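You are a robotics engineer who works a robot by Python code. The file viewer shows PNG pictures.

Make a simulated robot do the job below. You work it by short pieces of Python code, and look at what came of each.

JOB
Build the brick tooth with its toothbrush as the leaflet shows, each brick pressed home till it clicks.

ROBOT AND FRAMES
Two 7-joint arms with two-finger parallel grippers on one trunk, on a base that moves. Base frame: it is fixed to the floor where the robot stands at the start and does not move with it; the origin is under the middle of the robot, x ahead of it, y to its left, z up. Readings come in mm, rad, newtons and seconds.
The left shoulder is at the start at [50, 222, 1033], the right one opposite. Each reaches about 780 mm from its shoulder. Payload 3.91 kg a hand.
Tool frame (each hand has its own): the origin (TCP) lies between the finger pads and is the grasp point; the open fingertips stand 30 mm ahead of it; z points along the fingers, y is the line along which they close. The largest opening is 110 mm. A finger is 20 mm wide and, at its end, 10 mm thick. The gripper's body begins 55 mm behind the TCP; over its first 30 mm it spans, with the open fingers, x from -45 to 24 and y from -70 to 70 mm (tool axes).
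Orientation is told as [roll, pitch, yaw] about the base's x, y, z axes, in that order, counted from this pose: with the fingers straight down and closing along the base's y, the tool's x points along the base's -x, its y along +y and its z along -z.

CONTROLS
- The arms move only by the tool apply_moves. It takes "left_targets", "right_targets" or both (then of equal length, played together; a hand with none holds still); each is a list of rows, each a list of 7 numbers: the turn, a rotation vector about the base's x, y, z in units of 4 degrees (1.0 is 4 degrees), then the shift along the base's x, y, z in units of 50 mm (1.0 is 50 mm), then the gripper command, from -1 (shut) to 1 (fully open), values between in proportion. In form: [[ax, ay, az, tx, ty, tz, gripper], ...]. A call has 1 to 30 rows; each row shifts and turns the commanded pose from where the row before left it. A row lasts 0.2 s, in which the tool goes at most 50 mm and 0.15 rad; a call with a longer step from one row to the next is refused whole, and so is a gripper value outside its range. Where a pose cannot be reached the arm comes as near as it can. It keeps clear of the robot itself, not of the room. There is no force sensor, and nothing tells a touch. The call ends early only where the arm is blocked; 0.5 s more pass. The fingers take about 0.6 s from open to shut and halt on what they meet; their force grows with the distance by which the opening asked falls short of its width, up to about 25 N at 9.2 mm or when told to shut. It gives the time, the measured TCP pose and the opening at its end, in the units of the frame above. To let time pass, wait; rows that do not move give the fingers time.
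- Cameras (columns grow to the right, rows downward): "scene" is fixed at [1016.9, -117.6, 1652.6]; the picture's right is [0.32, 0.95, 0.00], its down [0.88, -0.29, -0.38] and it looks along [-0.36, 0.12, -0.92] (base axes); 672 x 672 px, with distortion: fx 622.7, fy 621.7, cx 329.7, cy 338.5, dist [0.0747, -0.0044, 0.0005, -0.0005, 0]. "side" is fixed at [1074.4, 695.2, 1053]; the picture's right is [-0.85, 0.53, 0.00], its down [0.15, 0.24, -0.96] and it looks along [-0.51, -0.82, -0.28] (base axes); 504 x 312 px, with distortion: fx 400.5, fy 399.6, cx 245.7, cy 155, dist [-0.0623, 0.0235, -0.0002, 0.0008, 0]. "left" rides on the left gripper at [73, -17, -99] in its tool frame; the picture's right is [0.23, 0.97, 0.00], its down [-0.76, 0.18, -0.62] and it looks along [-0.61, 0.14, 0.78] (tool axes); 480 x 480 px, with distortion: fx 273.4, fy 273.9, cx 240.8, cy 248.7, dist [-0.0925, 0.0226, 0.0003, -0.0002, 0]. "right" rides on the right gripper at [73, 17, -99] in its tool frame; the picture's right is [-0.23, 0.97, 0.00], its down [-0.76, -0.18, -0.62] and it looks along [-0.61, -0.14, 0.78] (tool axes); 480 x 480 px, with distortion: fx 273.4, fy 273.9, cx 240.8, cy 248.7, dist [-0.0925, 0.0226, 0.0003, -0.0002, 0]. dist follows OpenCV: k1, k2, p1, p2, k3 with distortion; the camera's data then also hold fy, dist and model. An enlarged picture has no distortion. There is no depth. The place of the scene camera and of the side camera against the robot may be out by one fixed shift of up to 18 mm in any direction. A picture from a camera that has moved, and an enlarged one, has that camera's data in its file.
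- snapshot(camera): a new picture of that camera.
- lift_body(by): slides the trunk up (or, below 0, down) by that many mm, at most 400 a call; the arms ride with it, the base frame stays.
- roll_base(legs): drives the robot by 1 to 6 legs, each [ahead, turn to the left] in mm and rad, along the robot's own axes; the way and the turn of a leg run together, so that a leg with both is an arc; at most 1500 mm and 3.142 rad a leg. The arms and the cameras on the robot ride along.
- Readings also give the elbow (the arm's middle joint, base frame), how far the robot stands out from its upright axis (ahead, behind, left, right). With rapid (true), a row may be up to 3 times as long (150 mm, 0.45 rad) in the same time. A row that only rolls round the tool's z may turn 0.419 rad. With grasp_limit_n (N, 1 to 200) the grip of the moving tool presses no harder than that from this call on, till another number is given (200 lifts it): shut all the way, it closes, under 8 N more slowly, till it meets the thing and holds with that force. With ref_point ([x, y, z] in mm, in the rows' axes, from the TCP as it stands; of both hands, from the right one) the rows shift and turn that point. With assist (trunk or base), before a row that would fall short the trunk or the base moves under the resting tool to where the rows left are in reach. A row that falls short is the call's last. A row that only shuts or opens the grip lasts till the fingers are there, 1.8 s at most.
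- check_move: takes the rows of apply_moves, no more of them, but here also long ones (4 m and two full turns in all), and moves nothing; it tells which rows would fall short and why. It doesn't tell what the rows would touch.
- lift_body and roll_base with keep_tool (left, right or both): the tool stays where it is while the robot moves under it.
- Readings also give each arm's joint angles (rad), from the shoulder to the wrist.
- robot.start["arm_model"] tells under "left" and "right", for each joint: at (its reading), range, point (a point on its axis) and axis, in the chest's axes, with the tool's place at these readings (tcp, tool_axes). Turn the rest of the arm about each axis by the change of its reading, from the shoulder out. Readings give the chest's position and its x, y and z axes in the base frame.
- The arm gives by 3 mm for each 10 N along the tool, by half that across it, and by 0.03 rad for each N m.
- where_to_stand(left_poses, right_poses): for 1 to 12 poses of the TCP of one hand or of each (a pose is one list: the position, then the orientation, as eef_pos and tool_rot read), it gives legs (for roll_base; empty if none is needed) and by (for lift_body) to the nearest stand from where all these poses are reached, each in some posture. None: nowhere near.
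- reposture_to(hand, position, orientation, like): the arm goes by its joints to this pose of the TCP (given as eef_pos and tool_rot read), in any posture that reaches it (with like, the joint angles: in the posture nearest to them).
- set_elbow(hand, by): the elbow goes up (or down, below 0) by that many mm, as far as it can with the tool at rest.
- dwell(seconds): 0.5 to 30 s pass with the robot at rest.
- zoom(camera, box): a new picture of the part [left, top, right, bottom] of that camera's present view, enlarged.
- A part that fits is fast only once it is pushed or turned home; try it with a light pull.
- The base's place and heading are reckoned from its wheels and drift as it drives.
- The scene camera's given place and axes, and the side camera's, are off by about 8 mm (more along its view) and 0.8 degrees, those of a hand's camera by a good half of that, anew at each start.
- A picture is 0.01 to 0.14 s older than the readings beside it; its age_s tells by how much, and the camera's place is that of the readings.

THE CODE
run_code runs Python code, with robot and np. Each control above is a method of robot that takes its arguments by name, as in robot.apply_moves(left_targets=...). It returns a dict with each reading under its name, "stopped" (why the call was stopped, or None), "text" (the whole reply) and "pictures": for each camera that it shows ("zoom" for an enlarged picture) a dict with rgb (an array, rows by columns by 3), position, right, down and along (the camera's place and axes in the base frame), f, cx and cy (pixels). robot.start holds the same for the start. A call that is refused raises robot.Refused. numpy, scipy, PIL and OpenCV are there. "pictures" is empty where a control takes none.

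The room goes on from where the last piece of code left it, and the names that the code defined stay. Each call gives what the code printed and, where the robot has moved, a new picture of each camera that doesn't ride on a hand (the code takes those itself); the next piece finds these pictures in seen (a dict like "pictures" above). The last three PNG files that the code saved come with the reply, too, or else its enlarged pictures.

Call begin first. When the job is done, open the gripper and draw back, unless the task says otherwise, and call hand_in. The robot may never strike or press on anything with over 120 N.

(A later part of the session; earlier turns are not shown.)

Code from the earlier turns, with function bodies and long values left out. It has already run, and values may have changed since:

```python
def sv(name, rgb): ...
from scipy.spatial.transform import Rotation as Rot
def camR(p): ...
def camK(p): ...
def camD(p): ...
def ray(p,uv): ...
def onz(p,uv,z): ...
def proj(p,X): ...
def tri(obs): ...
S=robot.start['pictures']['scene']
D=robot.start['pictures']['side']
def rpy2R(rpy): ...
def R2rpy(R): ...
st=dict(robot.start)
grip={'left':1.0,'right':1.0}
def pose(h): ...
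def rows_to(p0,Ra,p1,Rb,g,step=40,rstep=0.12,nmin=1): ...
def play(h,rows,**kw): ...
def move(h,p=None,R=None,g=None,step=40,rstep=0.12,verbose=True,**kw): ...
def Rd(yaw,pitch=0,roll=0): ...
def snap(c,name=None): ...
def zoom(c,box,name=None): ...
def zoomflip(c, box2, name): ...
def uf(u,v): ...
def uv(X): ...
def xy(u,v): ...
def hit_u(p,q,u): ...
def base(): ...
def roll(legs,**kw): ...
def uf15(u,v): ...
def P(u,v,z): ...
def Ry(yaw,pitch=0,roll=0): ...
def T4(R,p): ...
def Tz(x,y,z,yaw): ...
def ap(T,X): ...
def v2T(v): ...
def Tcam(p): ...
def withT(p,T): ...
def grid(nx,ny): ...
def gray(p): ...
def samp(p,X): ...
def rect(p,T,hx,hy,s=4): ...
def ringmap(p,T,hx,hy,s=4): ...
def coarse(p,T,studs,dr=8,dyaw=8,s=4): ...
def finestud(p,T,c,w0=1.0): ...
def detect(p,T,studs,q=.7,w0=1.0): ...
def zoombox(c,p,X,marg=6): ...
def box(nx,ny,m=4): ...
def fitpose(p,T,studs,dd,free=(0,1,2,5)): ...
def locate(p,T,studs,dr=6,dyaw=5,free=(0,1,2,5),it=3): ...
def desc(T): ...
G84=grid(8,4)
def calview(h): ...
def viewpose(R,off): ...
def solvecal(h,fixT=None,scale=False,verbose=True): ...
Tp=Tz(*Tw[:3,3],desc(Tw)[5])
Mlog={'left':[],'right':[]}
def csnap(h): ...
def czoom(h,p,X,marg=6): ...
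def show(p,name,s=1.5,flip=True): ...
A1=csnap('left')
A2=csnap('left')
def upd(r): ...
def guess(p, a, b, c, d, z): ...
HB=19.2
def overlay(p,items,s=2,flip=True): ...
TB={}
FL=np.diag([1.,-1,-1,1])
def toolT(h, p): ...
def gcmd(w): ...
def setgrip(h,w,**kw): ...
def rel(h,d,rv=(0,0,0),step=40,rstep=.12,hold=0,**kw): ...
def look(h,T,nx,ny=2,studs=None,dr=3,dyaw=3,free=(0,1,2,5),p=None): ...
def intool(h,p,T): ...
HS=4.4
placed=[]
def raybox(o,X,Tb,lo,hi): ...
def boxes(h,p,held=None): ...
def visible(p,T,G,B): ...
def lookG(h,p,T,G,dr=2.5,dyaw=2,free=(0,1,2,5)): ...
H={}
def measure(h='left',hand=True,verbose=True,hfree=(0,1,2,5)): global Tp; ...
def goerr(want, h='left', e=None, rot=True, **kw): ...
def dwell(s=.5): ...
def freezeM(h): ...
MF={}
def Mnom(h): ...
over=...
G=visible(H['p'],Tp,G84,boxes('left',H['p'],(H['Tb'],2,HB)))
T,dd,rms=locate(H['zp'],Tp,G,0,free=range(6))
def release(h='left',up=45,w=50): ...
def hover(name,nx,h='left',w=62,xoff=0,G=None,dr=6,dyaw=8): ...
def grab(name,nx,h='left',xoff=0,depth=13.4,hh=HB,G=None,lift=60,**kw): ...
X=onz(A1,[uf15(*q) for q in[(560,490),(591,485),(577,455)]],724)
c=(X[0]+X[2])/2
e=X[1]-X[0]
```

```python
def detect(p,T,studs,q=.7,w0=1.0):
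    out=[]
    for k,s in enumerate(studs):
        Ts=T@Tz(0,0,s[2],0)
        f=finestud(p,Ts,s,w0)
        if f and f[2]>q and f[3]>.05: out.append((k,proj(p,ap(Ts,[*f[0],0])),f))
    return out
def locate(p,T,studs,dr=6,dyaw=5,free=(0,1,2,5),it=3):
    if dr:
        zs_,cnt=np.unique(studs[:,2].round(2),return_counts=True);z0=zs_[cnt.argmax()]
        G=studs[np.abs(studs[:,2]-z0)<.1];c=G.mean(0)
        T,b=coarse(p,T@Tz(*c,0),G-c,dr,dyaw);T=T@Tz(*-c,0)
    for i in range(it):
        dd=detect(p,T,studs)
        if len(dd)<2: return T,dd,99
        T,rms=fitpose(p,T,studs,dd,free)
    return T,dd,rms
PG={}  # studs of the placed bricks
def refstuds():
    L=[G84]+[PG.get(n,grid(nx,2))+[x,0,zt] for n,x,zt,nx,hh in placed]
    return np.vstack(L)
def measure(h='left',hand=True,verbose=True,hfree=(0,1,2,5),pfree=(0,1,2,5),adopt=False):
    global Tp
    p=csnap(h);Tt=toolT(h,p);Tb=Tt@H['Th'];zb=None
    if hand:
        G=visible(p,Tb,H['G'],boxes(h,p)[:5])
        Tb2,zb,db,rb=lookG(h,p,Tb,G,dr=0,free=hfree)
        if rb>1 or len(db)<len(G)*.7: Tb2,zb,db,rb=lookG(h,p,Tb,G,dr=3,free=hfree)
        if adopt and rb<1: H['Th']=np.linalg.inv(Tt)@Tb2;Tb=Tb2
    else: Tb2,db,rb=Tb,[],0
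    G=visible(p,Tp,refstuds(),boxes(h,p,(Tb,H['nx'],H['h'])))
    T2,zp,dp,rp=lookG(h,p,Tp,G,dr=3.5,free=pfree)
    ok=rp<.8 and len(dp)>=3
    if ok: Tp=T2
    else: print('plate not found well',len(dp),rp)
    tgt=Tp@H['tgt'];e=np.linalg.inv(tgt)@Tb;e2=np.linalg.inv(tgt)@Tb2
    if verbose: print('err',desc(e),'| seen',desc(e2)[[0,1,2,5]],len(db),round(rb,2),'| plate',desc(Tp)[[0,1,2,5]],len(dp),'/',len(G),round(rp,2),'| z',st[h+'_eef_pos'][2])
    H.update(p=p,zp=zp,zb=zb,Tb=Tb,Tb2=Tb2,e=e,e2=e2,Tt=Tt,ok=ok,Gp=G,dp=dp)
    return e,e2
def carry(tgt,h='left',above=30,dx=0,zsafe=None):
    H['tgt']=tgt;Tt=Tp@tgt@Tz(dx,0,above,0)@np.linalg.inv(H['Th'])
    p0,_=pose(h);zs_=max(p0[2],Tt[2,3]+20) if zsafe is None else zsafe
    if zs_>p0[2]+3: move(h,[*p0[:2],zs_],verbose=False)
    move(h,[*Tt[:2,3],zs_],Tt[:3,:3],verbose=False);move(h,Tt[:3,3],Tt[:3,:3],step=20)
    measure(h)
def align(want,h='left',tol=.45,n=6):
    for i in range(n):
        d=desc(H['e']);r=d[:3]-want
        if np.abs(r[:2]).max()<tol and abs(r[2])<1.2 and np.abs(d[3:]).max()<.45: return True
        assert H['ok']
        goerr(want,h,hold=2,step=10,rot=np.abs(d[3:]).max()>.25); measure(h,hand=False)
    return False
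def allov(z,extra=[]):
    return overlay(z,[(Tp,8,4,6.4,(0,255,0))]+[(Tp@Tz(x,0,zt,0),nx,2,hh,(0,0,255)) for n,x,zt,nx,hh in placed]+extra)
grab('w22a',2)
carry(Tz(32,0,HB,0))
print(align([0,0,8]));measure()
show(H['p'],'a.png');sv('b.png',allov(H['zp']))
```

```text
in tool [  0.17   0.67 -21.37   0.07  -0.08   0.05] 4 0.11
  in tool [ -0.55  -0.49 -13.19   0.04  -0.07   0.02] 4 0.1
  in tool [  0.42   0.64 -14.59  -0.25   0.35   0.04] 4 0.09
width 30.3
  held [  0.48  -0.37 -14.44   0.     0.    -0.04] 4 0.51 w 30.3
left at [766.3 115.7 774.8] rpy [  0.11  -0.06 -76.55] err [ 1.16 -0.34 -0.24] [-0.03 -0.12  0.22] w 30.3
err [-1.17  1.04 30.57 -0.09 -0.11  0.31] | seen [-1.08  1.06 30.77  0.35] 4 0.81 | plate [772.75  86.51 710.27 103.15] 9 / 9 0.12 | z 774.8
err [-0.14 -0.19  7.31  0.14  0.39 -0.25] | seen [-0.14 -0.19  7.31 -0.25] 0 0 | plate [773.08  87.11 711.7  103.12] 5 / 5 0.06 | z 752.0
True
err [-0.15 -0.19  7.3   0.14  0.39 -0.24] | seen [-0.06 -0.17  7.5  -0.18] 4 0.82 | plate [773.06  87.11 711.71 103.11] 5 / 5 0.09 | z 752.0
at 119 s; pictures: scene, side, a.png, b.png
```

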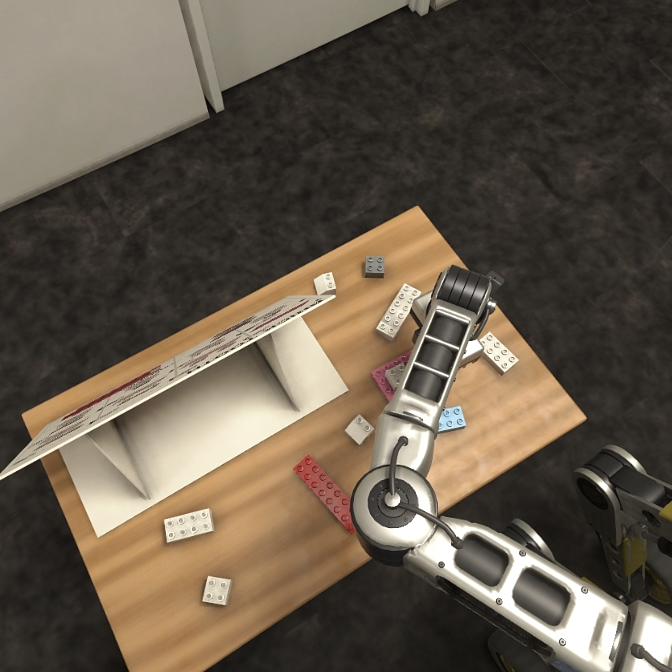

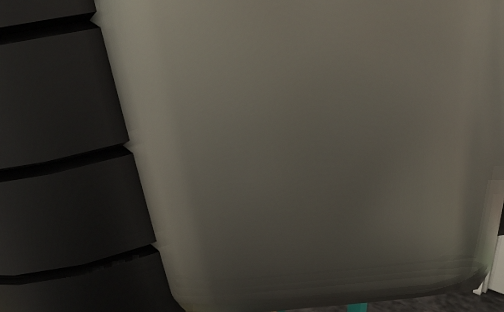

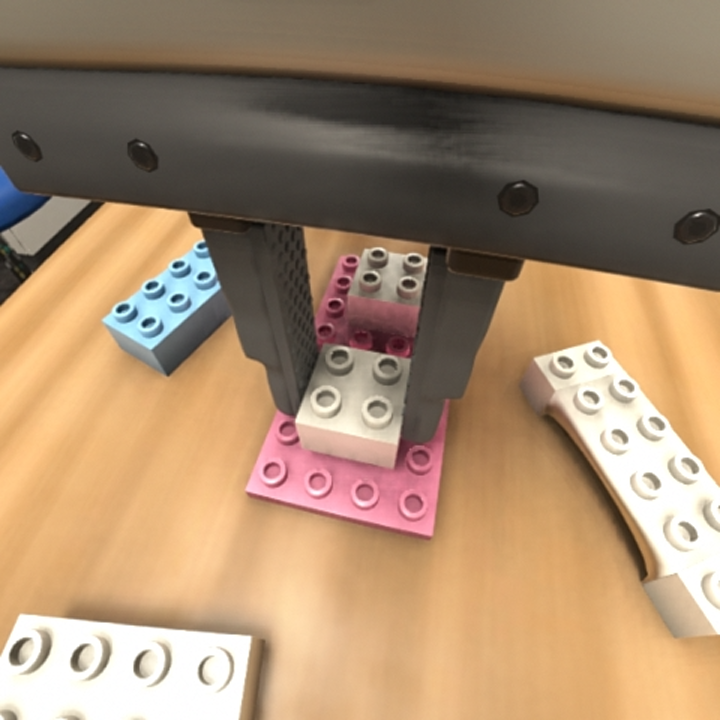

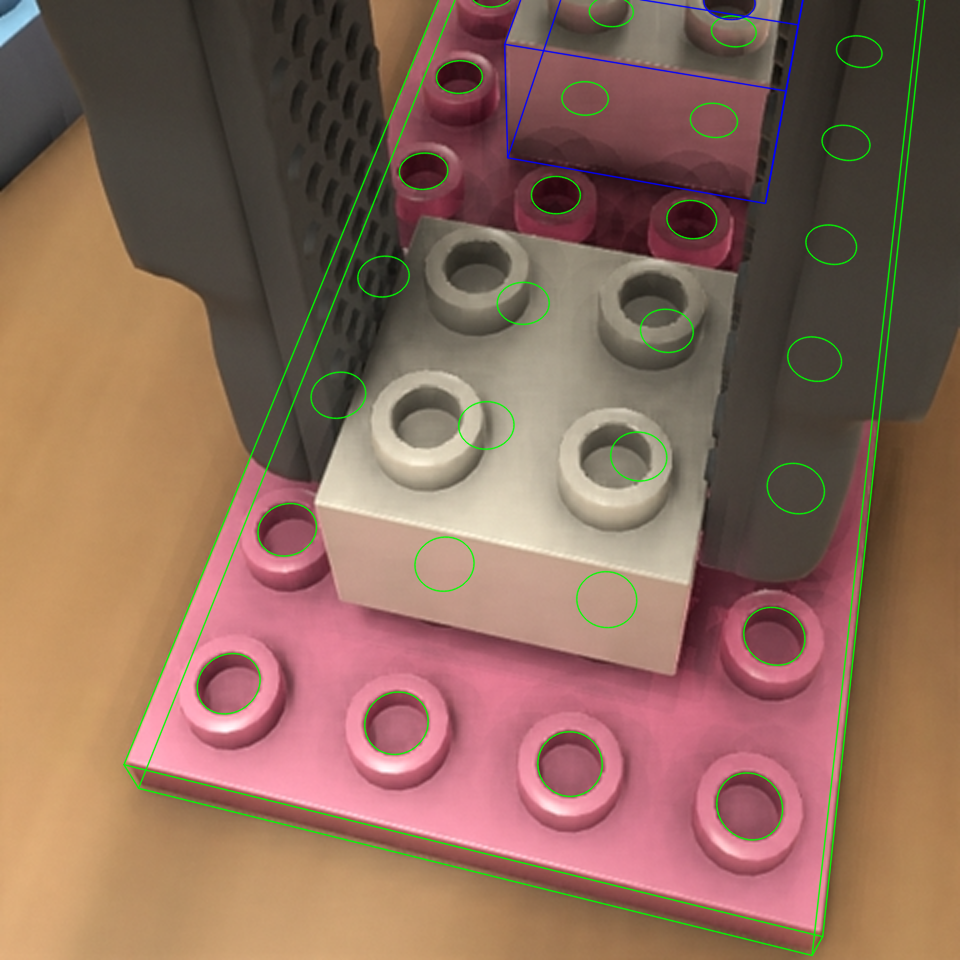

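```python
p=H['p'];Ti=np.linalg.inv(H['Tt']);o=ap(Ti,p['position'])
for q in[(360,236),(100,205),(650,278)]:
    d=ray(p,uf15(*q))[0]@H['Tt'][:3,:3];print(o,o+d*(-55-o[2])/d[2],o+d*(24-o[0])/d[0])
def press(h='left',maxover=14,extra=4,step=2,first=2.5,zok=.8):
    cmd=H['e'][2,3]   # commanded height over the seat
    rel(h,[0,0,-first],hold=1);cmd-=first;e,e2=measure(h)
    while True:
        if e2[2,3]<zok: break
        if e[2,3]-cmd>maxover: print('force cap');break
        if np.abs(e2[:2,3]).max()>1.3: print('off sideways');break
        rel(h,[0,0,-step],hold=1);cmd-=step;e,e2=measure(h)
    home=e2[2,3]<zok
    if home and extra: rel(h,[0,0,-extra],step=2,hold=1);cmd-=extra;e,e2=measure(h)
    H['over']=e[2,3]-cmd;print('home',home,'over',H['over']);return home
def pulltest(h='left',up=2.5):
    rel(h,[0,0,H['over']],step=4,hold=1);measure(h);z0=Tp[2,3]
    rel(h,[0,0,up],hold=2);e,e2=measure(h);print('pull: plate rose',Tp[2,3]-z0,'gap',e2[2,3])
    rel(h,[0,0,-up-1.2],hold=1);measure(h)
    return e2[2,3]<1
if press(): pulltest()
sv('b.png',allov(H['zp'],[(Tp@H['tgt'],2,2,HB,(255,0,0))]))
```

```text
[ 69.36 -16.49 -91.65] [ 20.65  -5.14 -55.  ] [ 24.    -5.92 -57.52]
[ 69.36 -16.49 -91.65] [ 21.29  39.73 -55.  ] [ 24.    36.56 -57.07]
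[ 69.36 -16.49 -91.65] [ 19.71 -46.37 -55.  ] [ 24.   -43.78 -58.17]
err [-0.32 -0.18  4.96  0.1   0.4  -0.22] | seen [-0.26 -0.17  5.12 -0.16] 4 0.83 | plate [774.13  86.63 711.98 103.16] 5 / 5 0.08 | z 749.7
err [ 0.15 -0.1   3.32  0.14  0.42 -0.14] | seen [ 0.25 -0.07  3.54 -0.09] 4 0.79 | plate [772.82  84.8  711.73 103.02] 7 / 7 0.11 | z 749.3
err [ 0.17 -0.1   3.03  0.17  0.42 -0.12] | seen [ 0.23 -0.09  3.18 -0.09] 4 0.82 | plate [772.79  84.77 711.71 103.03] 7 / 7 0.1 | z 749.0
err [ 0.19 -0.09  2.82  0.17  0.43 -0.12] | seen [ 0.25 -0.08  2.99 -0.08] 4 0.8 | plate [772.8   84.84 711.73 103.03] 7 / 7 0.1 | z 748.8
err [ 0.19 -0.07  1.15  0.19  0.38 -0.13] | seen [ 0.26 -0.07  1.32 -0.08] 4 0.82 | plate [773.25  86.25 711.24 103.07] 7 / 7 0.06 | z 746.2
err [ 0.14 -0.15  0.14  0.33  0.37 -0.15] | seen [ 0.22 -0.13  0.33 -0.1 ] 4 0.8 | plate [774.73  84.52 710.78 103.06] 7 / 7 0.09 | z 745.5
err [ 0.11  0.01  0.13  0.03  0.19 -0.16] | seen [ 0.2   0.01  0.34 -0.12] 4 0.79 | plate [773.26  86.06 711.65 103.07] 7 / 7 0.06 | z 745.4
home True over 9.335889523473043
err [ 0.12 -0.04  0.06  0.06  0.28 -0.16] | seen [ 0.22 -0.01  0.29 -0.11] 4 0.81 | plate [774.57  87.24 711.24 103.04] 7 / 7 0.11 | z 745.0
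err [ 0.08 -0.11 -0.14  0.17  0.45 -0.18] | seen [ 0.16 -0.09  0.05 -0.15] 4 0.81 | plate [774.59  84.46 713.81 103.02] 7 / 7 0.22 | z 746.9
pull: plate rose 2.5777722413170068 gap 0.05322438268069618
err [ 0.11 -0.03  0.07  0.03  0.29 -0.14] | seen [ 0.18 -0.01  0.25 -0.1 ] 4 0.8 | plate [773.97  85.   712.25 103.11] 7 / 7 0.11 | z 745.2
at 125 s; pictures: scene, side, b.png
```

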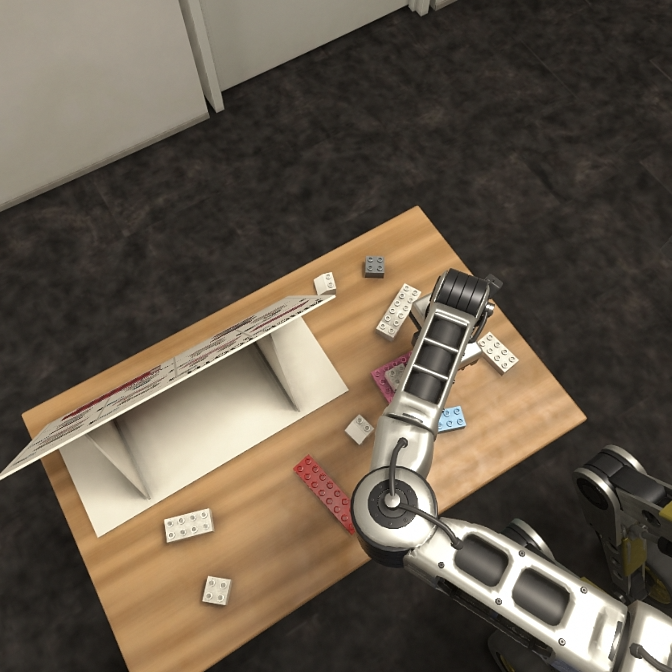

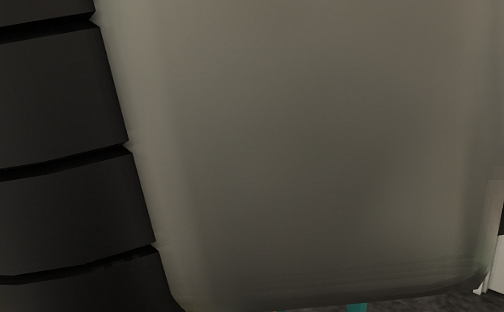

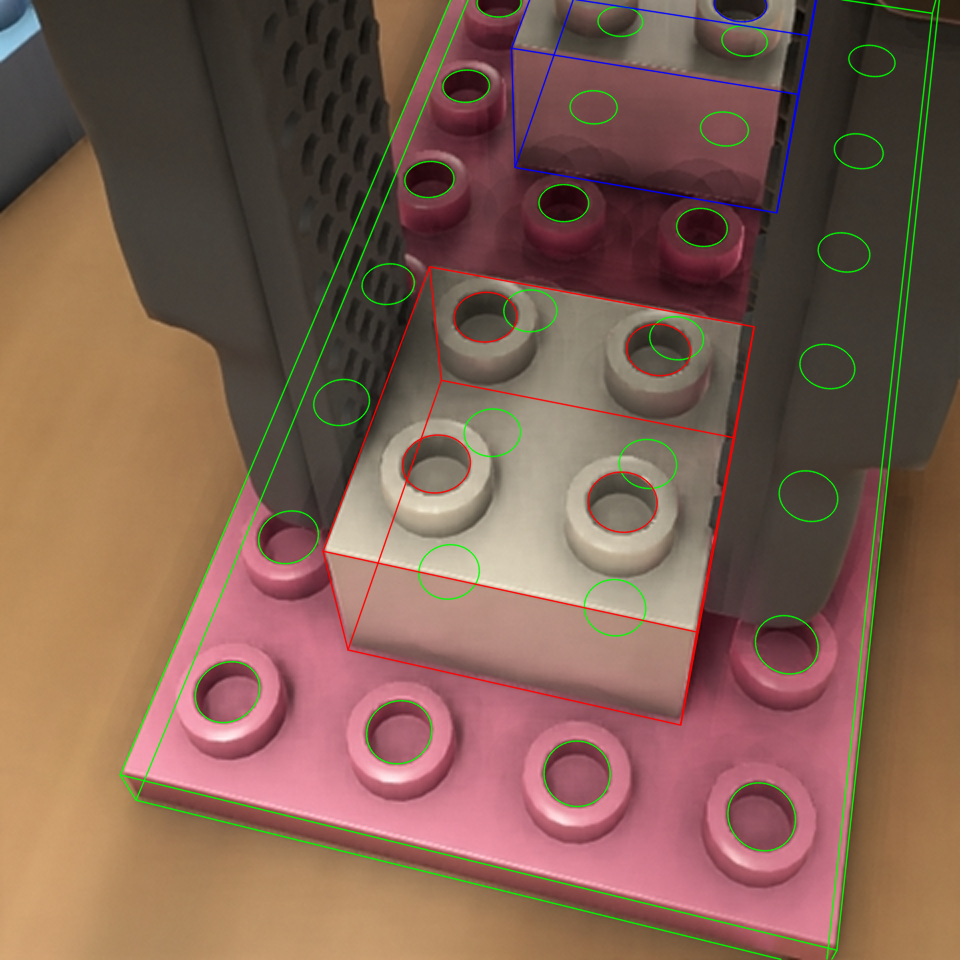

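```python
def boxes(h,p,held=None):
    Tt=toolT(h,p);w=st[h+'_width']/2
    B=[(Tt,[-10.5,w-.3,-55],[10.5,w+11,30]),(Tt,[-10.5,-w-11,-55],[10.5,-w+.3,30]),(Tt,[-11,w+5,-55],[11,w+17,10]),(Tt,[-11,-w-17,-55],[11,-w-5,10]),(Tt,[-45,-75,-90],[21.5,75,-55])]
    for n,x,zt,nx,hh in placed: B.append((Tp@Tz(x,0,zt,0),[-nx*8,-16,-HS-hh],[nx*8,16,-1]))
    if held is not None: B.append((held[0],[-held[1]*8,-16,-HS-held[2]],[held[1]*8,16,-1]))
    return B
release()
move('left',P(200,150,815),Ry(90))
A3=csnap('left');show(A3,'a.png')
```

```text
width 50.7
left at [718.2 103.9 814. ] rpy [  0.    -0.23 -74.71] err [-1.66 -0.57 -1.  ] [-0.22 -0.06  0.14] w 50.7
at 127 s; pictures: scene, side, a.png
```

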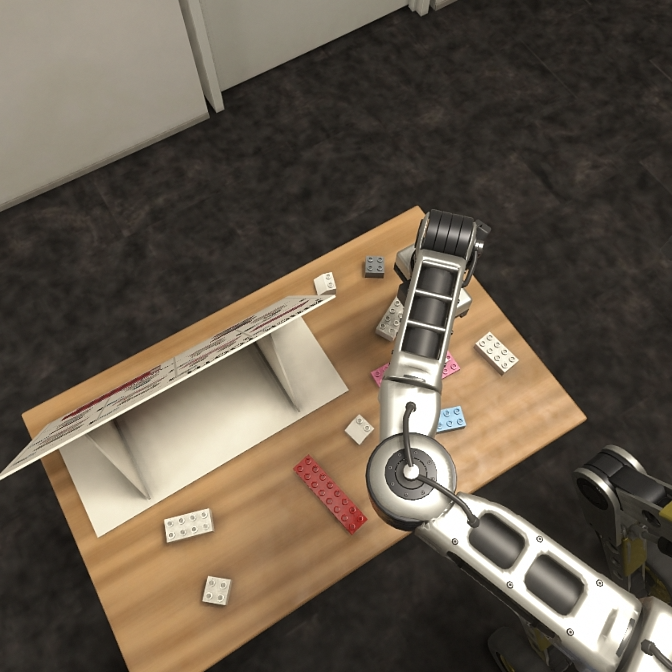

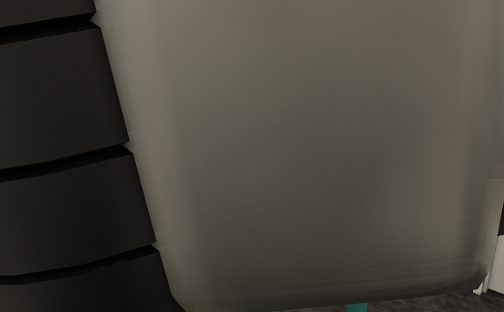

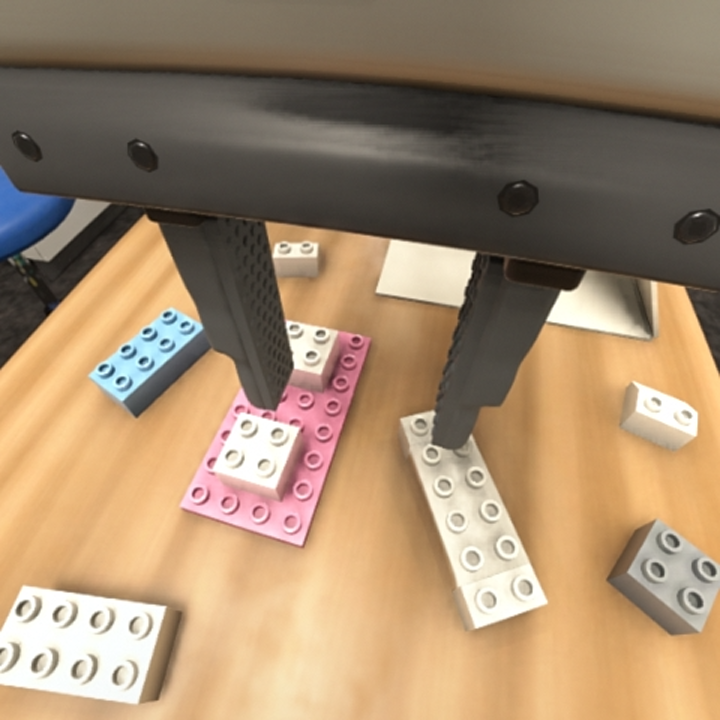

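```python
def from2(p,a,b,la,lb,z=724.3):  # two studs in the picture and their places in the part
    X=onz(p,[uf15(*a),uf15(*b)],z);e=X[1]-X[0];l=np.array(lb,float)-la
    yaw=np.degrees(np.arctan2(e[1],e[0])-np.arctan2(l[1],l[0]));T=Tz(0,0,0,yaw)
    print('len',np.linalg.norm(e),np.linalg.norm(l))
    T[:3,3]=X.mean(0)-ap(T,[*(np.array(la)+lb)/2,0]);return T
TB['arch']=from2(A3,(420,427),(485,600),(-40,-8),(40,-8))
TB['grey']=from2(A3,(669,541),(691,600),(-8,-8),(8,8))
TB['blue']=from2(A3,(187,326),(122,382),(-24,8),(24,8))
TB['w24a']=from2(A3,(27,608),(140,624),(24,8),(-24,8))
TB['slopeA']=from2(A3,(653,404),(683,415),(8,-8),(8,8))
TB['slopeB']=from2(A3,(284,248),(306,248),(8,-8),(8,8))
for n in TB: print(n,desc(TB[n])[[0,1,2,5]],uv(TB[n][:3,3]))
Tt=TB['arch']@Tz(0,0,13,0)@FL;p0,Ra=pose('left')
print(robot.check_move(left_targets=rows_to(p0,Ra,Tt[:3,3],Tt[:3,:3],0))['text'])
hover('arch',6)
sv('a.png',overlay(H['zb'],[(TB['arch'],6,2,HB,(255,0,0))]))
```

```text
len 78.11854859517139 80.0
len 22.520820205095248 22.627416997969522
len 48.20271507693604 48.0
len 47.78468266395354 48.0
len 15.553561558635296 16.0
len 15.669982727405648 16.0
w22b [ 959.75 -183.19  724.39  118.37] [356.38 490.36]
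w22c [1002.09 -279.96  724.68   64.9 ] [371.95 594.83]
w24b [ 908.17 -301.36  724.78   87.75] [275.71 590.94]
red [919.84 -96.73 711.2   26.75] [340.45 396.47]
w22a [915.43  -0.28 724.61 125.16] [361.4  302.23]
arch [672.59  92.67 724.3  132.5 ] [151.28 149.04]
grey [582.    79.92 724.3   71.33] [ 60.52 137.67]
blue [863.38  97.69 724.3   85.73] [336.76 194.05]
w24a [789.46 201.09 724.3   24.43] [292.44  74.93]
slopeA [591.92  -9.17 724.3   91.89] [ 46.8  226.25]
slopeB [841.36 -25.14 724.3  117.8 ] [283.4  306.87]
every row is in reach
left at [675.6  91.4 783.4] rpy [  0.34  -0.11 -47.73] err [ 3.01 -1.27 -0.9 ] [ 0.15 -0.33 -0.23] w 61.7
arch [670.91  91.1  724.57   0.     0.   132.95] 12 / 12 0.07 in tool [  2.64   3.1  -59.04   0.23  -0.04   0.61]
at 129 s; pictures: scene, side, a.png
```

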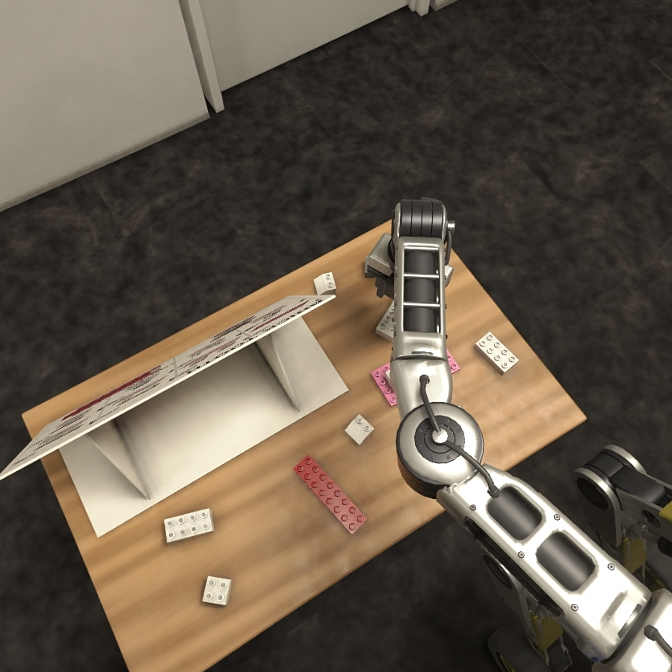

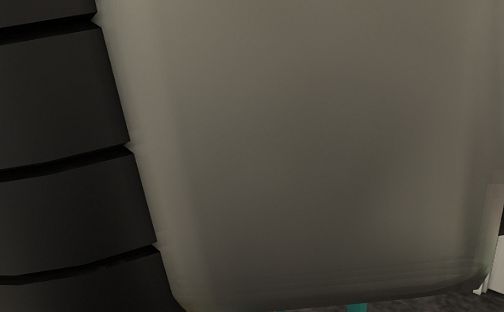

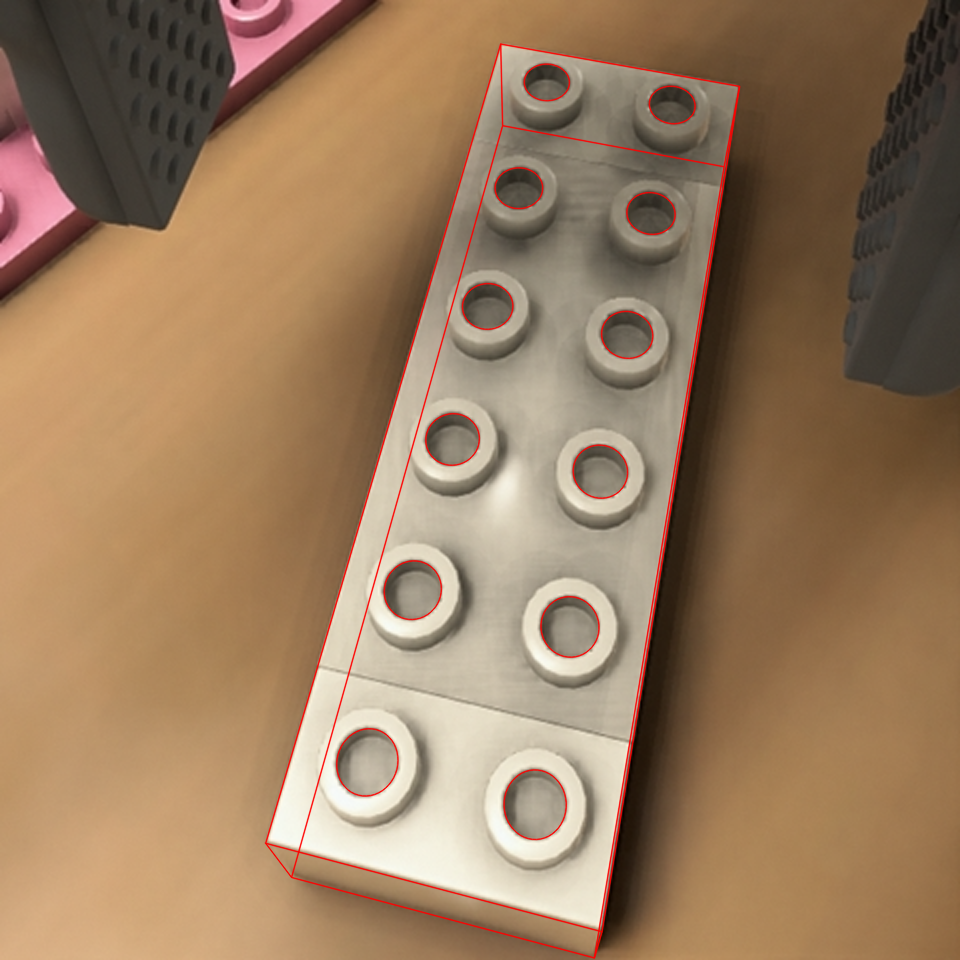

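```python
grab('arch',6,depth=11,lift=70)
T,dd,rms=locate(H['zb'],H['Tb2'],visible(H['p'],H['Tb2'],H['G'],boxes('left',H['p'])[:5]),0,free=range(6));print(desc(intool('left',H['p'],T)),len(dd),rms)
carry(Tz(0,0,2*HB,0))
measure(hfree=range(6),adopt=True)
print(align([0,0,8]));measure(hfree=range(6))
show(H['p'],'a.png');sv('b.png',allov(H['zp']))
```

```text
in tool [ -1.17   0.23 -19.6   -0.47   0.14   0.26] 12 0.13
  in tool [  0.06  -0.55 -11.62   0.35  -0.12  -0.24] 12 0.16
width 30.5
  held [ -0.05  -0.34 -11.22   0.     0.    -0.23] 12 0.2 w 30.5
[ -0.02  -0.34 -11.16   0.44  -0.07  -0.23] 12 0.1578821801585629
left at [773.2  85.4 792.6] rpy [ -0.23  -0.11 -77.01] err [-0.43  0.42  0.73] [-0.16  0.2  -0.34] w 30.5
err [ 0.06  1.46 31.42  0.22  0.09 -0.47] | seen [ 0.06  1.42 31.46 -0.42] 12 0.15 | plate [773.44  85.52 712.7  103.2 ] 8 / 8 0.19 | z 792.6
err [ 0.01  1.41 31.42  0.47  0.19 -0.45] | seen [ 0.01  1.41 31.42 -0.45] 12 0.13 | plate [773.44  85.52 712.66 103.2 ] 8 / 8 0.17 | z 792.6
err [-0.15  0.04  6.54  0.15 -0.35  0.18] | seen [-0.15  0.04  6.54  0.18] 0 0 | plate [774.38  86.13 711.76 103.13] 7 / 7 0.16 | z 767.5
err [ 0.1   0.24  8.7  -0.34 -0.06  0.16] | seen [0.1  0.24 8.7  0.16] 0 0 | plate [775.05  85.74 710.92 103.2 ] 7 / 7 0.15 | z 768.7
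True
err [ 0.1   0.23  8.64 -0.34 -0.06  0.17] | seen [0.11 0.23 8.66 0.17] 12 0.13 | plate [775.04  85.75 710.99 103.2 ] 7 / 7 0.17 | z 768.7
at 137 s; pictures: scene, side, a.png, b.png
```

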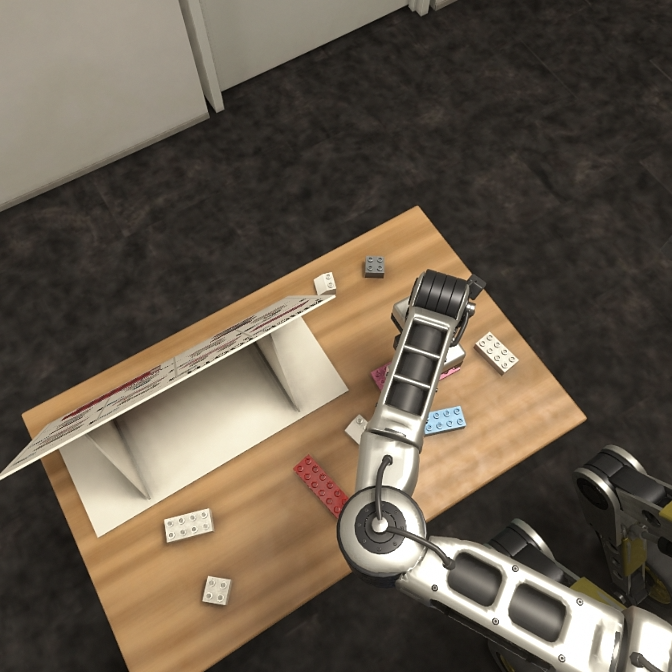

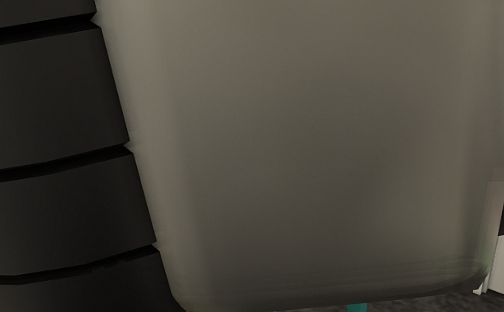

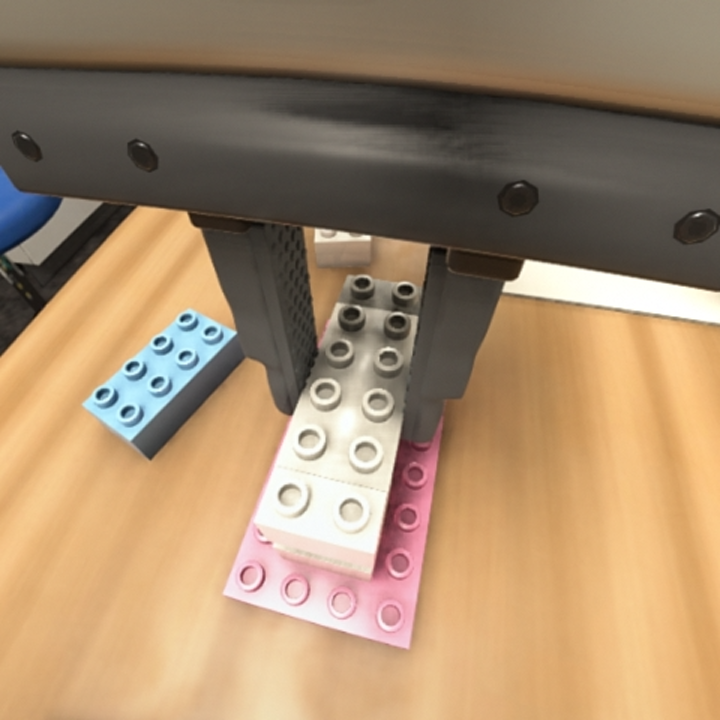

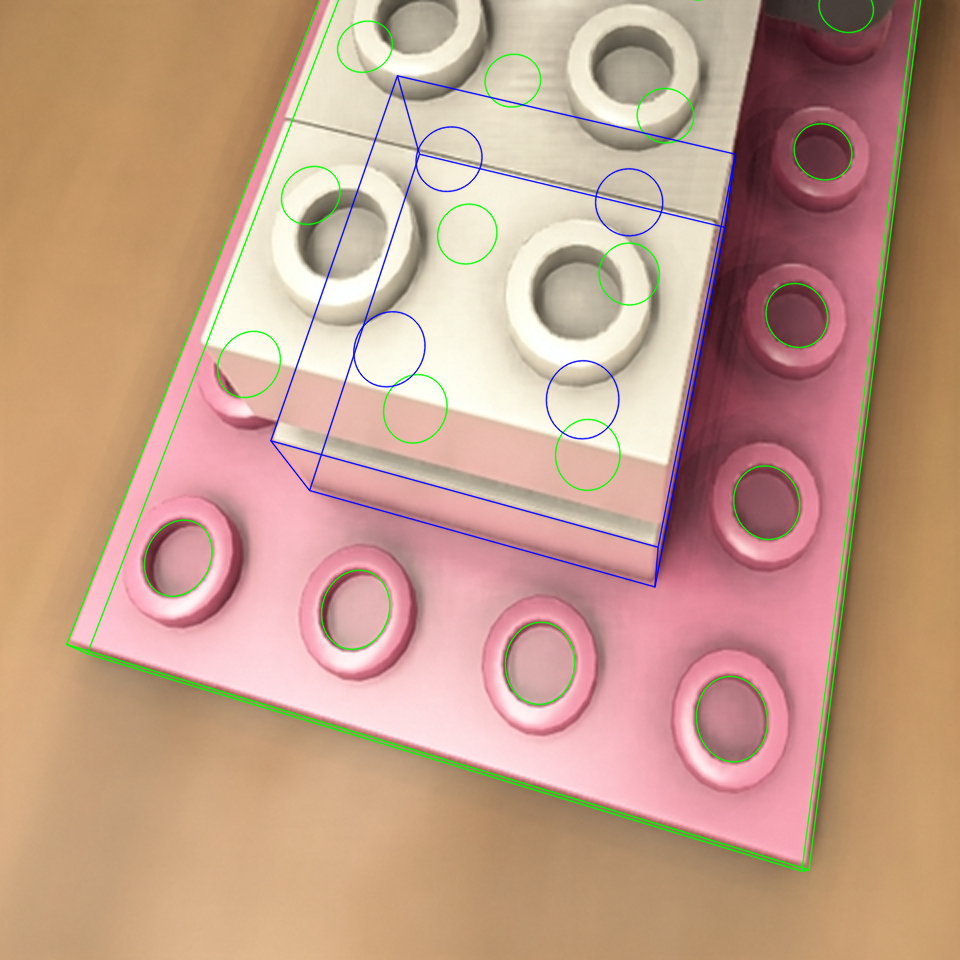

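```python
if press(first=3): pulltest()
measure(hfree=range(6));print(desc(H['e2']))
sv('b.png',overlay(H['zb'],[(Tp@H['tgt'],6,2,HB,(255,0,0))]))
```

```text
err [-0.06  0.23  6.53 -0.41 -0.07  0.18] | seen [-0.06  0.24  6.53  0.18] 12 0.12 | plate [774.41  84.73 712.6  103.17] 7 / 7 0.14 | z 767.8
err [-0.16  0.15  4.22 -0.36 -0.14  0.16] | seen [-0.15  0.15  4.23  0.17] 12 0.12 | plate [774.25  85.52 712.3  103.16] 7 / 7 0.13 | z 765.9
err [-0.2   0.05  3.52 -0.27 -0.13  0.  ] | seen [-0.2   0.05  3.52  0.01] 12 0.12 | plate [775.17  86.36 712.88 103.31] 7 / 7 0.16 | z 764.8
err [-0.15  0.03  3.17 -0.23 -0.05 -0.03] | seen [-0.14  0.02  3.17 -0.02] 12 0.13 | plate [775.19  86.32 712.83 103.31] 7 / 7 0.15 | z 764.4
err [-0.1   0.09  2.82 -0.3  -0.04 -0.02] | seen [-0.1   0.09  2.82 -0.02] 12 0.13 | plate [774.01  86.   711.61 103.31] 7 / 7 0.15 | z 764.0
err [-0.18 -0.05  0.87 -0.1  -0.25 -0.05] | seen [-0.18 -0.05  0.88 -0.04] 12 0.13 | plate [773.71  85.17 711.23 103.35] 7 / 7 0.17 | z 761.8
err [-0.23 -0.06  0.29 -0.02 -0.33 -0.04] | seen [-0.21 -0.05  0.33 -0.02] 12 0.14 | plate [773.48  85.43 711.48 103.32] 7 / 7 0.14 | z 762.1
err [-0.06  0.05 -0.08 -0.11  0.02 -0.04] | seen [0.01 0.06 0.05 0.  ] 12 0.13 | plate [774.01  86.19 712.13 103.38] 7 / 7 0.17 | z 761.7
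home True over 10.282276883811164
err [-0.2   0.19 -0.11 -0.36 -0.18 -0.01] | seen [-0.12  0.21  0.03  0.03] 12 0.13 | plate [774.31  85.57 710.88 103.37] 7 / 7 0.11 | z 762.3
err [-0.15  0.2  -0.11 -0.34 -0.11 -0.03] | seen [-0.07  0.23  0.03  0.02] 12 0.14 | plate [774.38  85.85 714.26 103.35] 7 / 7 0.1 | z 763.0
pull: plate rose 3.3833974148913057 gap 0.03449474612375525
err [-0.09  0.13 -0.04 -0.27 -0.07 -0.05] | seen [0.02 0.16 0.17 0.02] 12 0.14 | plate [775.43  85.64 710.51 103.47] 7 / 7 0.12 | z 759.7
err [-0.1   0.14 -0.06 -0.27 -0.07 -0.05] | seen [-0.08  0.14 -0.02 -0.01] 12 0.11 | plate [775.43  85.65 710.53 103.47] 7 / 7 0.14 | z 759.7
[-0.08  0.14 -0.02 -0.26  0.12 -0.01]
at 143 s; pictures: scene, side, b.png
```

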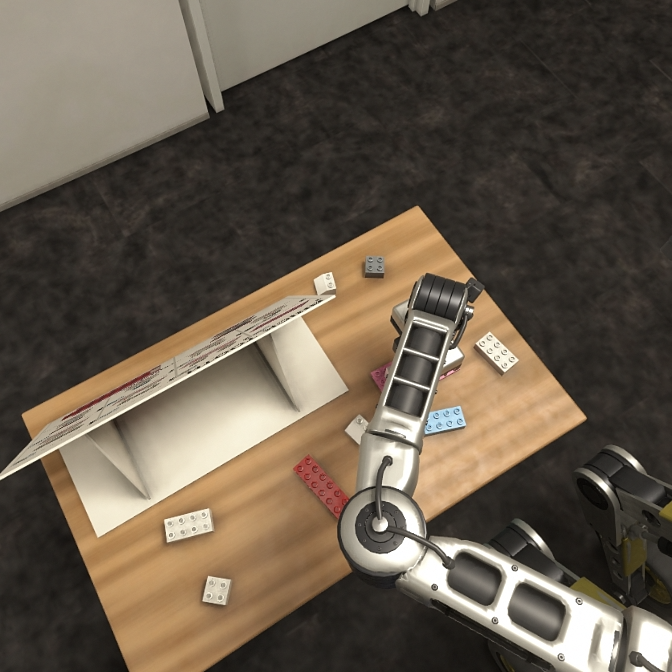

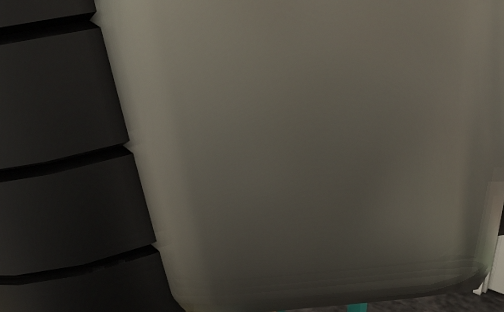

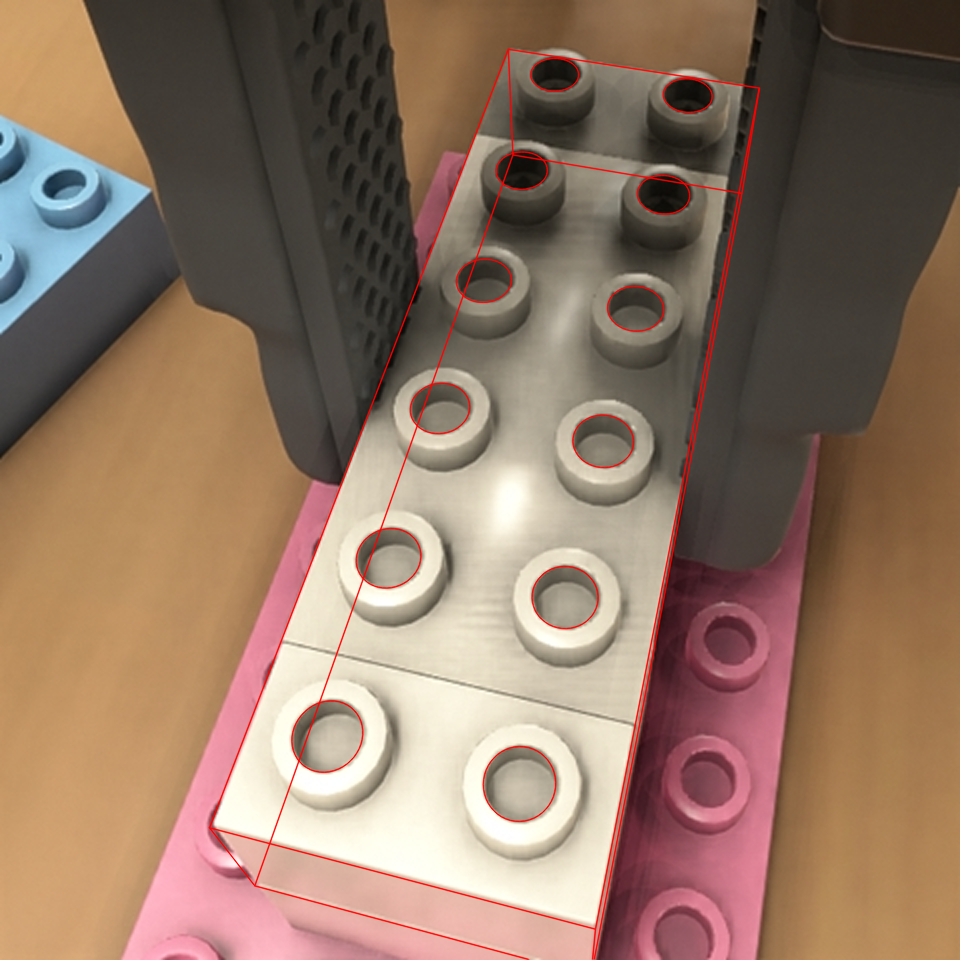

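```python
release(up=55)
foot=onz(A2,uf15(277,254),704);print('foot',uv(foot),'foot2',uv(onz(A1,uf15(448,271),704)),'base edge',uv(onz(A2,uf15(178,252),704)))
Oo=np.array([456.,237]);ao=np.radians(12.75);Uo=np.array([np.cos(ao),np.sin(ao)]);Vo=np.array([np.sin(ao),-np.cos(ao)])
def uvo(X): d=np.array(X)[:2]-Oo;return np.array([d@Uo,d@Vo,X[2]])
def hit_v(p,q,v):
    d=ray(p,q)[0];o=np.array(p['position']);t=(v-uvo(o)[1])/(d[:2]@Vo);return uvo(o+t*d)
f,_=tri([(S,(150,498)),(D,(126,171))]);fo=uvo(f);print('old foot',fo,'apex',hit_v(D,(141,93),fo[1]),'edge by scene',hit_v(S,(88,437),fo[1]),hit_v(S,(150,498),fo[1]))
f,_=tri([(S,(299,410)),(D,(184,197))]);fo=uvo(f);print('old foot',fo,'apex',hit_v(D,(201,104),fo[1]))
print('w24b old',uvo(onz(S,(188,525),733)))
for yw in(0,180):
    Tt=TB['w24b']@Tz(0,0,0,yw)@Tz(8,0,11,0)@FL
    print(yw,[uv(ap(Tt,[x,y,-55])).round() for x in(-45,24) for y in(-70,70)])
```

```text
width 50.6
foot [206.68 625.26] foot2 [207.52 372.36] base edge [221.3 707.5]
old foot [222.76 624.95 716.  ] apex [167.84 624.95 916.51] edge by scene [162.35 624.95 902.4 ] [213.74 624.95 703.01]
old foot [219.36 373.32 714.4 ] apex [167.89 373.32 915.61]
w24b old [283.63 590.43 733.  ]
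0 [array([198., 605.]), array([331., 647.]), array([218., 539.]), array([352., 581.])]
180 [array([354., 577.]), array([220., 535.]), array([333., 642.]), array([199., 601.])]
at 145 s; pictures: scene, side
```

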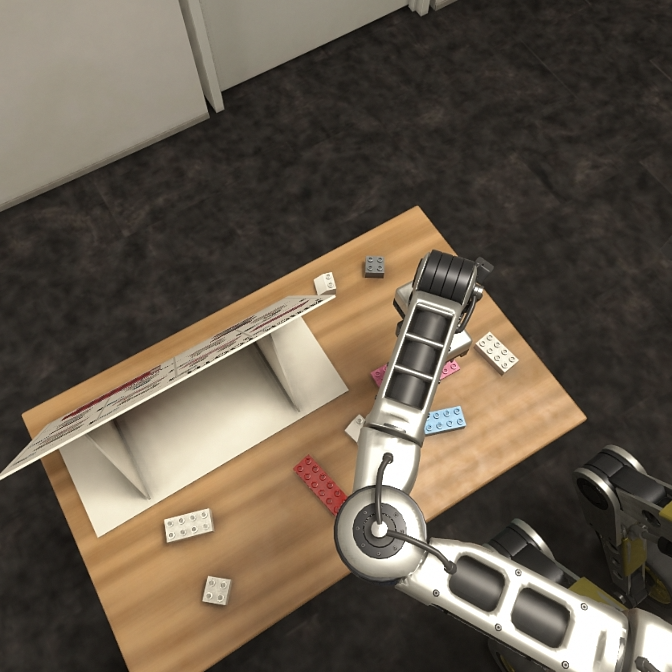

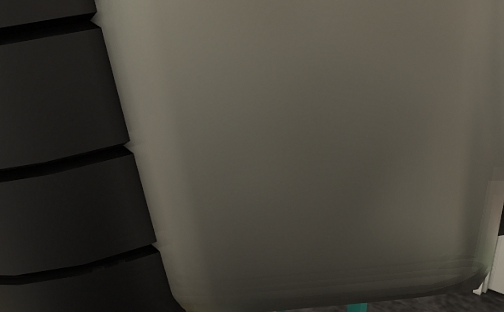

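```python
grip['left']=gcmd(56)
move('left',P(350,250,830),Ry(80))
move('left',P(350,560,790),Ry(73))
hover('w24b',4,xoff=8,w=56)
print(uv(st['left_elbow']),st['left_elbow'][2],st['left_joint angles'])
show(H['p'],'a.png')
```

```text
left at [893.2  48.6 828.8] rpy [ -0.11   0.06 -85.08] err [ 2.42  1.45 -1.2 ] [ 0.05  0.12 -0.23] w 55.6
left at [ 971.3 -249.9  793.2] rpy [  0.34  -0.11 -91.96] err [-0.5   2.18  3.2 ] [-0.13 -0.34 -0.11] w 55.6
left at [ 908.5 -297.8  783.3] rpy [ -0.11  -0.11 -92.42] err [ 0.01 -4.43 -1.48] [-0.11  0.12 -0.17] w 55.6
w24b [ 909.16 -300.93  724.87    0.      0.     87.91] 8 / 8 0.07 in tool [ -4.72  -0.55 -59.12  -0.16  -0.1    0.28]
[549.55 494.5 ] 1009.1 [1.37, 1.054, -1.47, 0.887, -1.6, 1.45, -2.131]
at 149 s; pictures: scene, side, a.png
```

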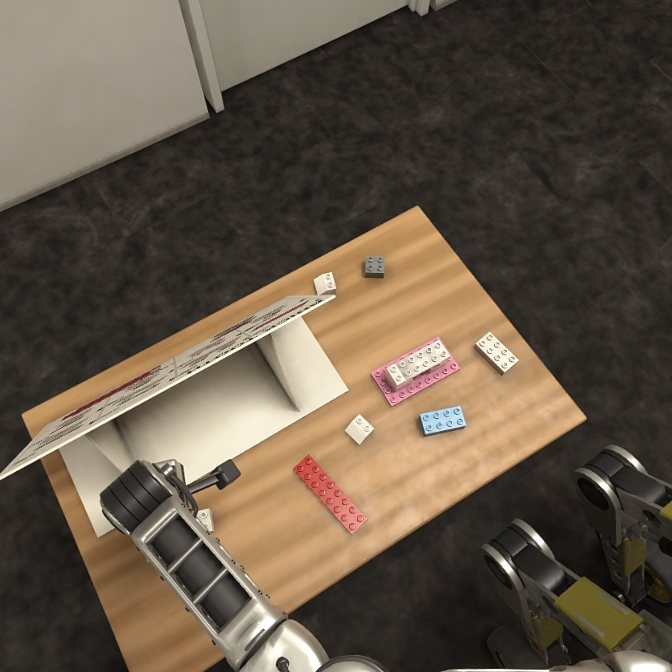

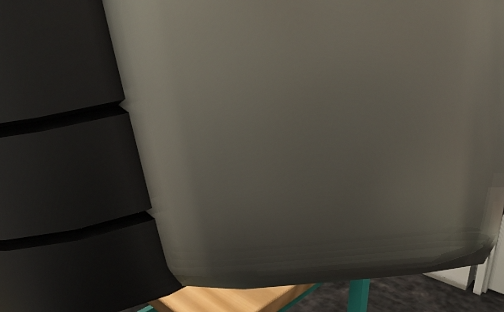

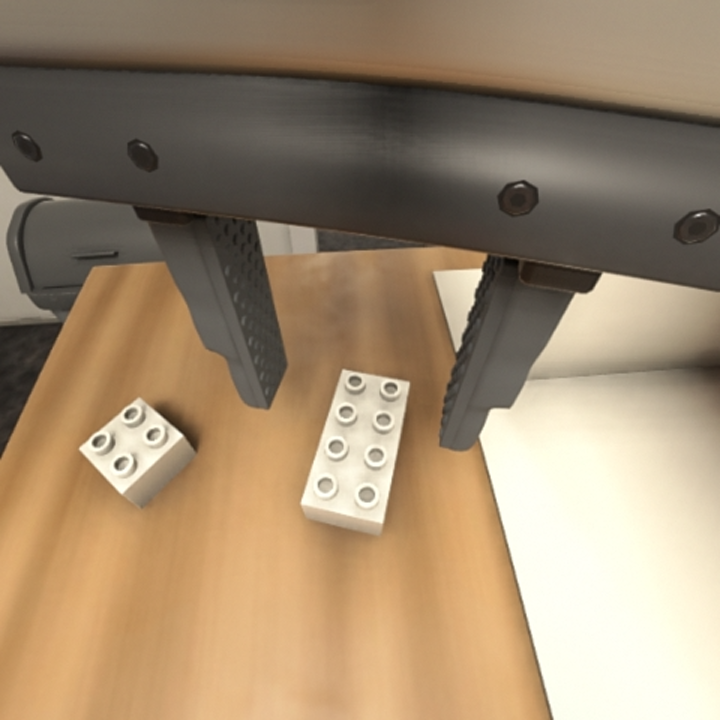

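```python
grab('w24b',4,xoff=8,depth=12,lift=60)
move('left',P(350,540,810),Ry(78))
move('left',P(340,260,840),Ry(88))
carry(Tz(-32,0,3*HB,0))
measure(hfree=range(6),adopt=True)
print(align([0,0,8]));measure(hfree=range(6))
show(H['p'],'a.png');sv('b.png',allov(H['zp']))
```

```text
in tool [ -9.12  -1.75 -20.22  -0.07  -0.1   -0.17] 8 0.1
  in tool [ -7.53  -0.04 -11.47  -0.16  -0.11  -0.14] 8 0.16
width 30.5
  held [ -6.51  -0.29 -10.9    0.     0.     0.08] 8 0.44 w 30.5
left at [ 965.3 -233.5  809.4] rpy [ -0.23  -0.06 -87.26] err [-1.27 -0.73 -0.6 ] [-0.07  0.23 -0.41] w 30.5
left at [883.2  34.2 839.9] rpy [  0.17  -0.11 -76.95] err [-0.54 -0.68 -0.1 ] [-0.07 -0.19 -0.1 ] w 30.5
left at [779.4  61.  810.7] rpy [  0.17  -0.11 -76.89] err [-1.7   0.21  1.66] [-0.07 -0.19 -0.28] w 30.5
err [ 0.27  0.24 29.95 -0.11 -0.05 -0.23] | seen [ 0.37  0.28 30.11 -0.27] 8 0.5 | plate [773.28  84.62 711.31 103.37] 15 / 15 0.17 | z 810.7
err [-0.21  0.15 29.32 -0.01  0.76 -0.39] | seen [-0.21  0.15 29.32 -0.39] 8 0.22 | plate [773.29  84.64 711.28 103.37] 15 / 15 0.15 | z 810.7
err [-0.61  0.47  8.1   0.13  0.1   0.17] | seen [-0.61  0.47  8.1   0.17] 0 0 | plate [774.05  85.11 710.95 103.32] 14 / 14 0.26 | z 788.5
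err [ 0.38 -0.11  8.07  0.19  0.13  0.14] | seen [ 0.38 -0.11  8.07  0.14] 0 0 | plate [773.42  84.94 711.4  103.39] 14 / 14 0.23 | z 788.6
True
err [ 0.39 -0.11  8.07  0.19  0.13  0.14] | seen [ 0.46 -0.11  8.17  0.16] 8 0.13 | plate [773.42  84.93 711.4  103.4 ] 14 / 14 0.23 | z 788.6
at 160 s; pictures: scene, side, a.png, b.png
```

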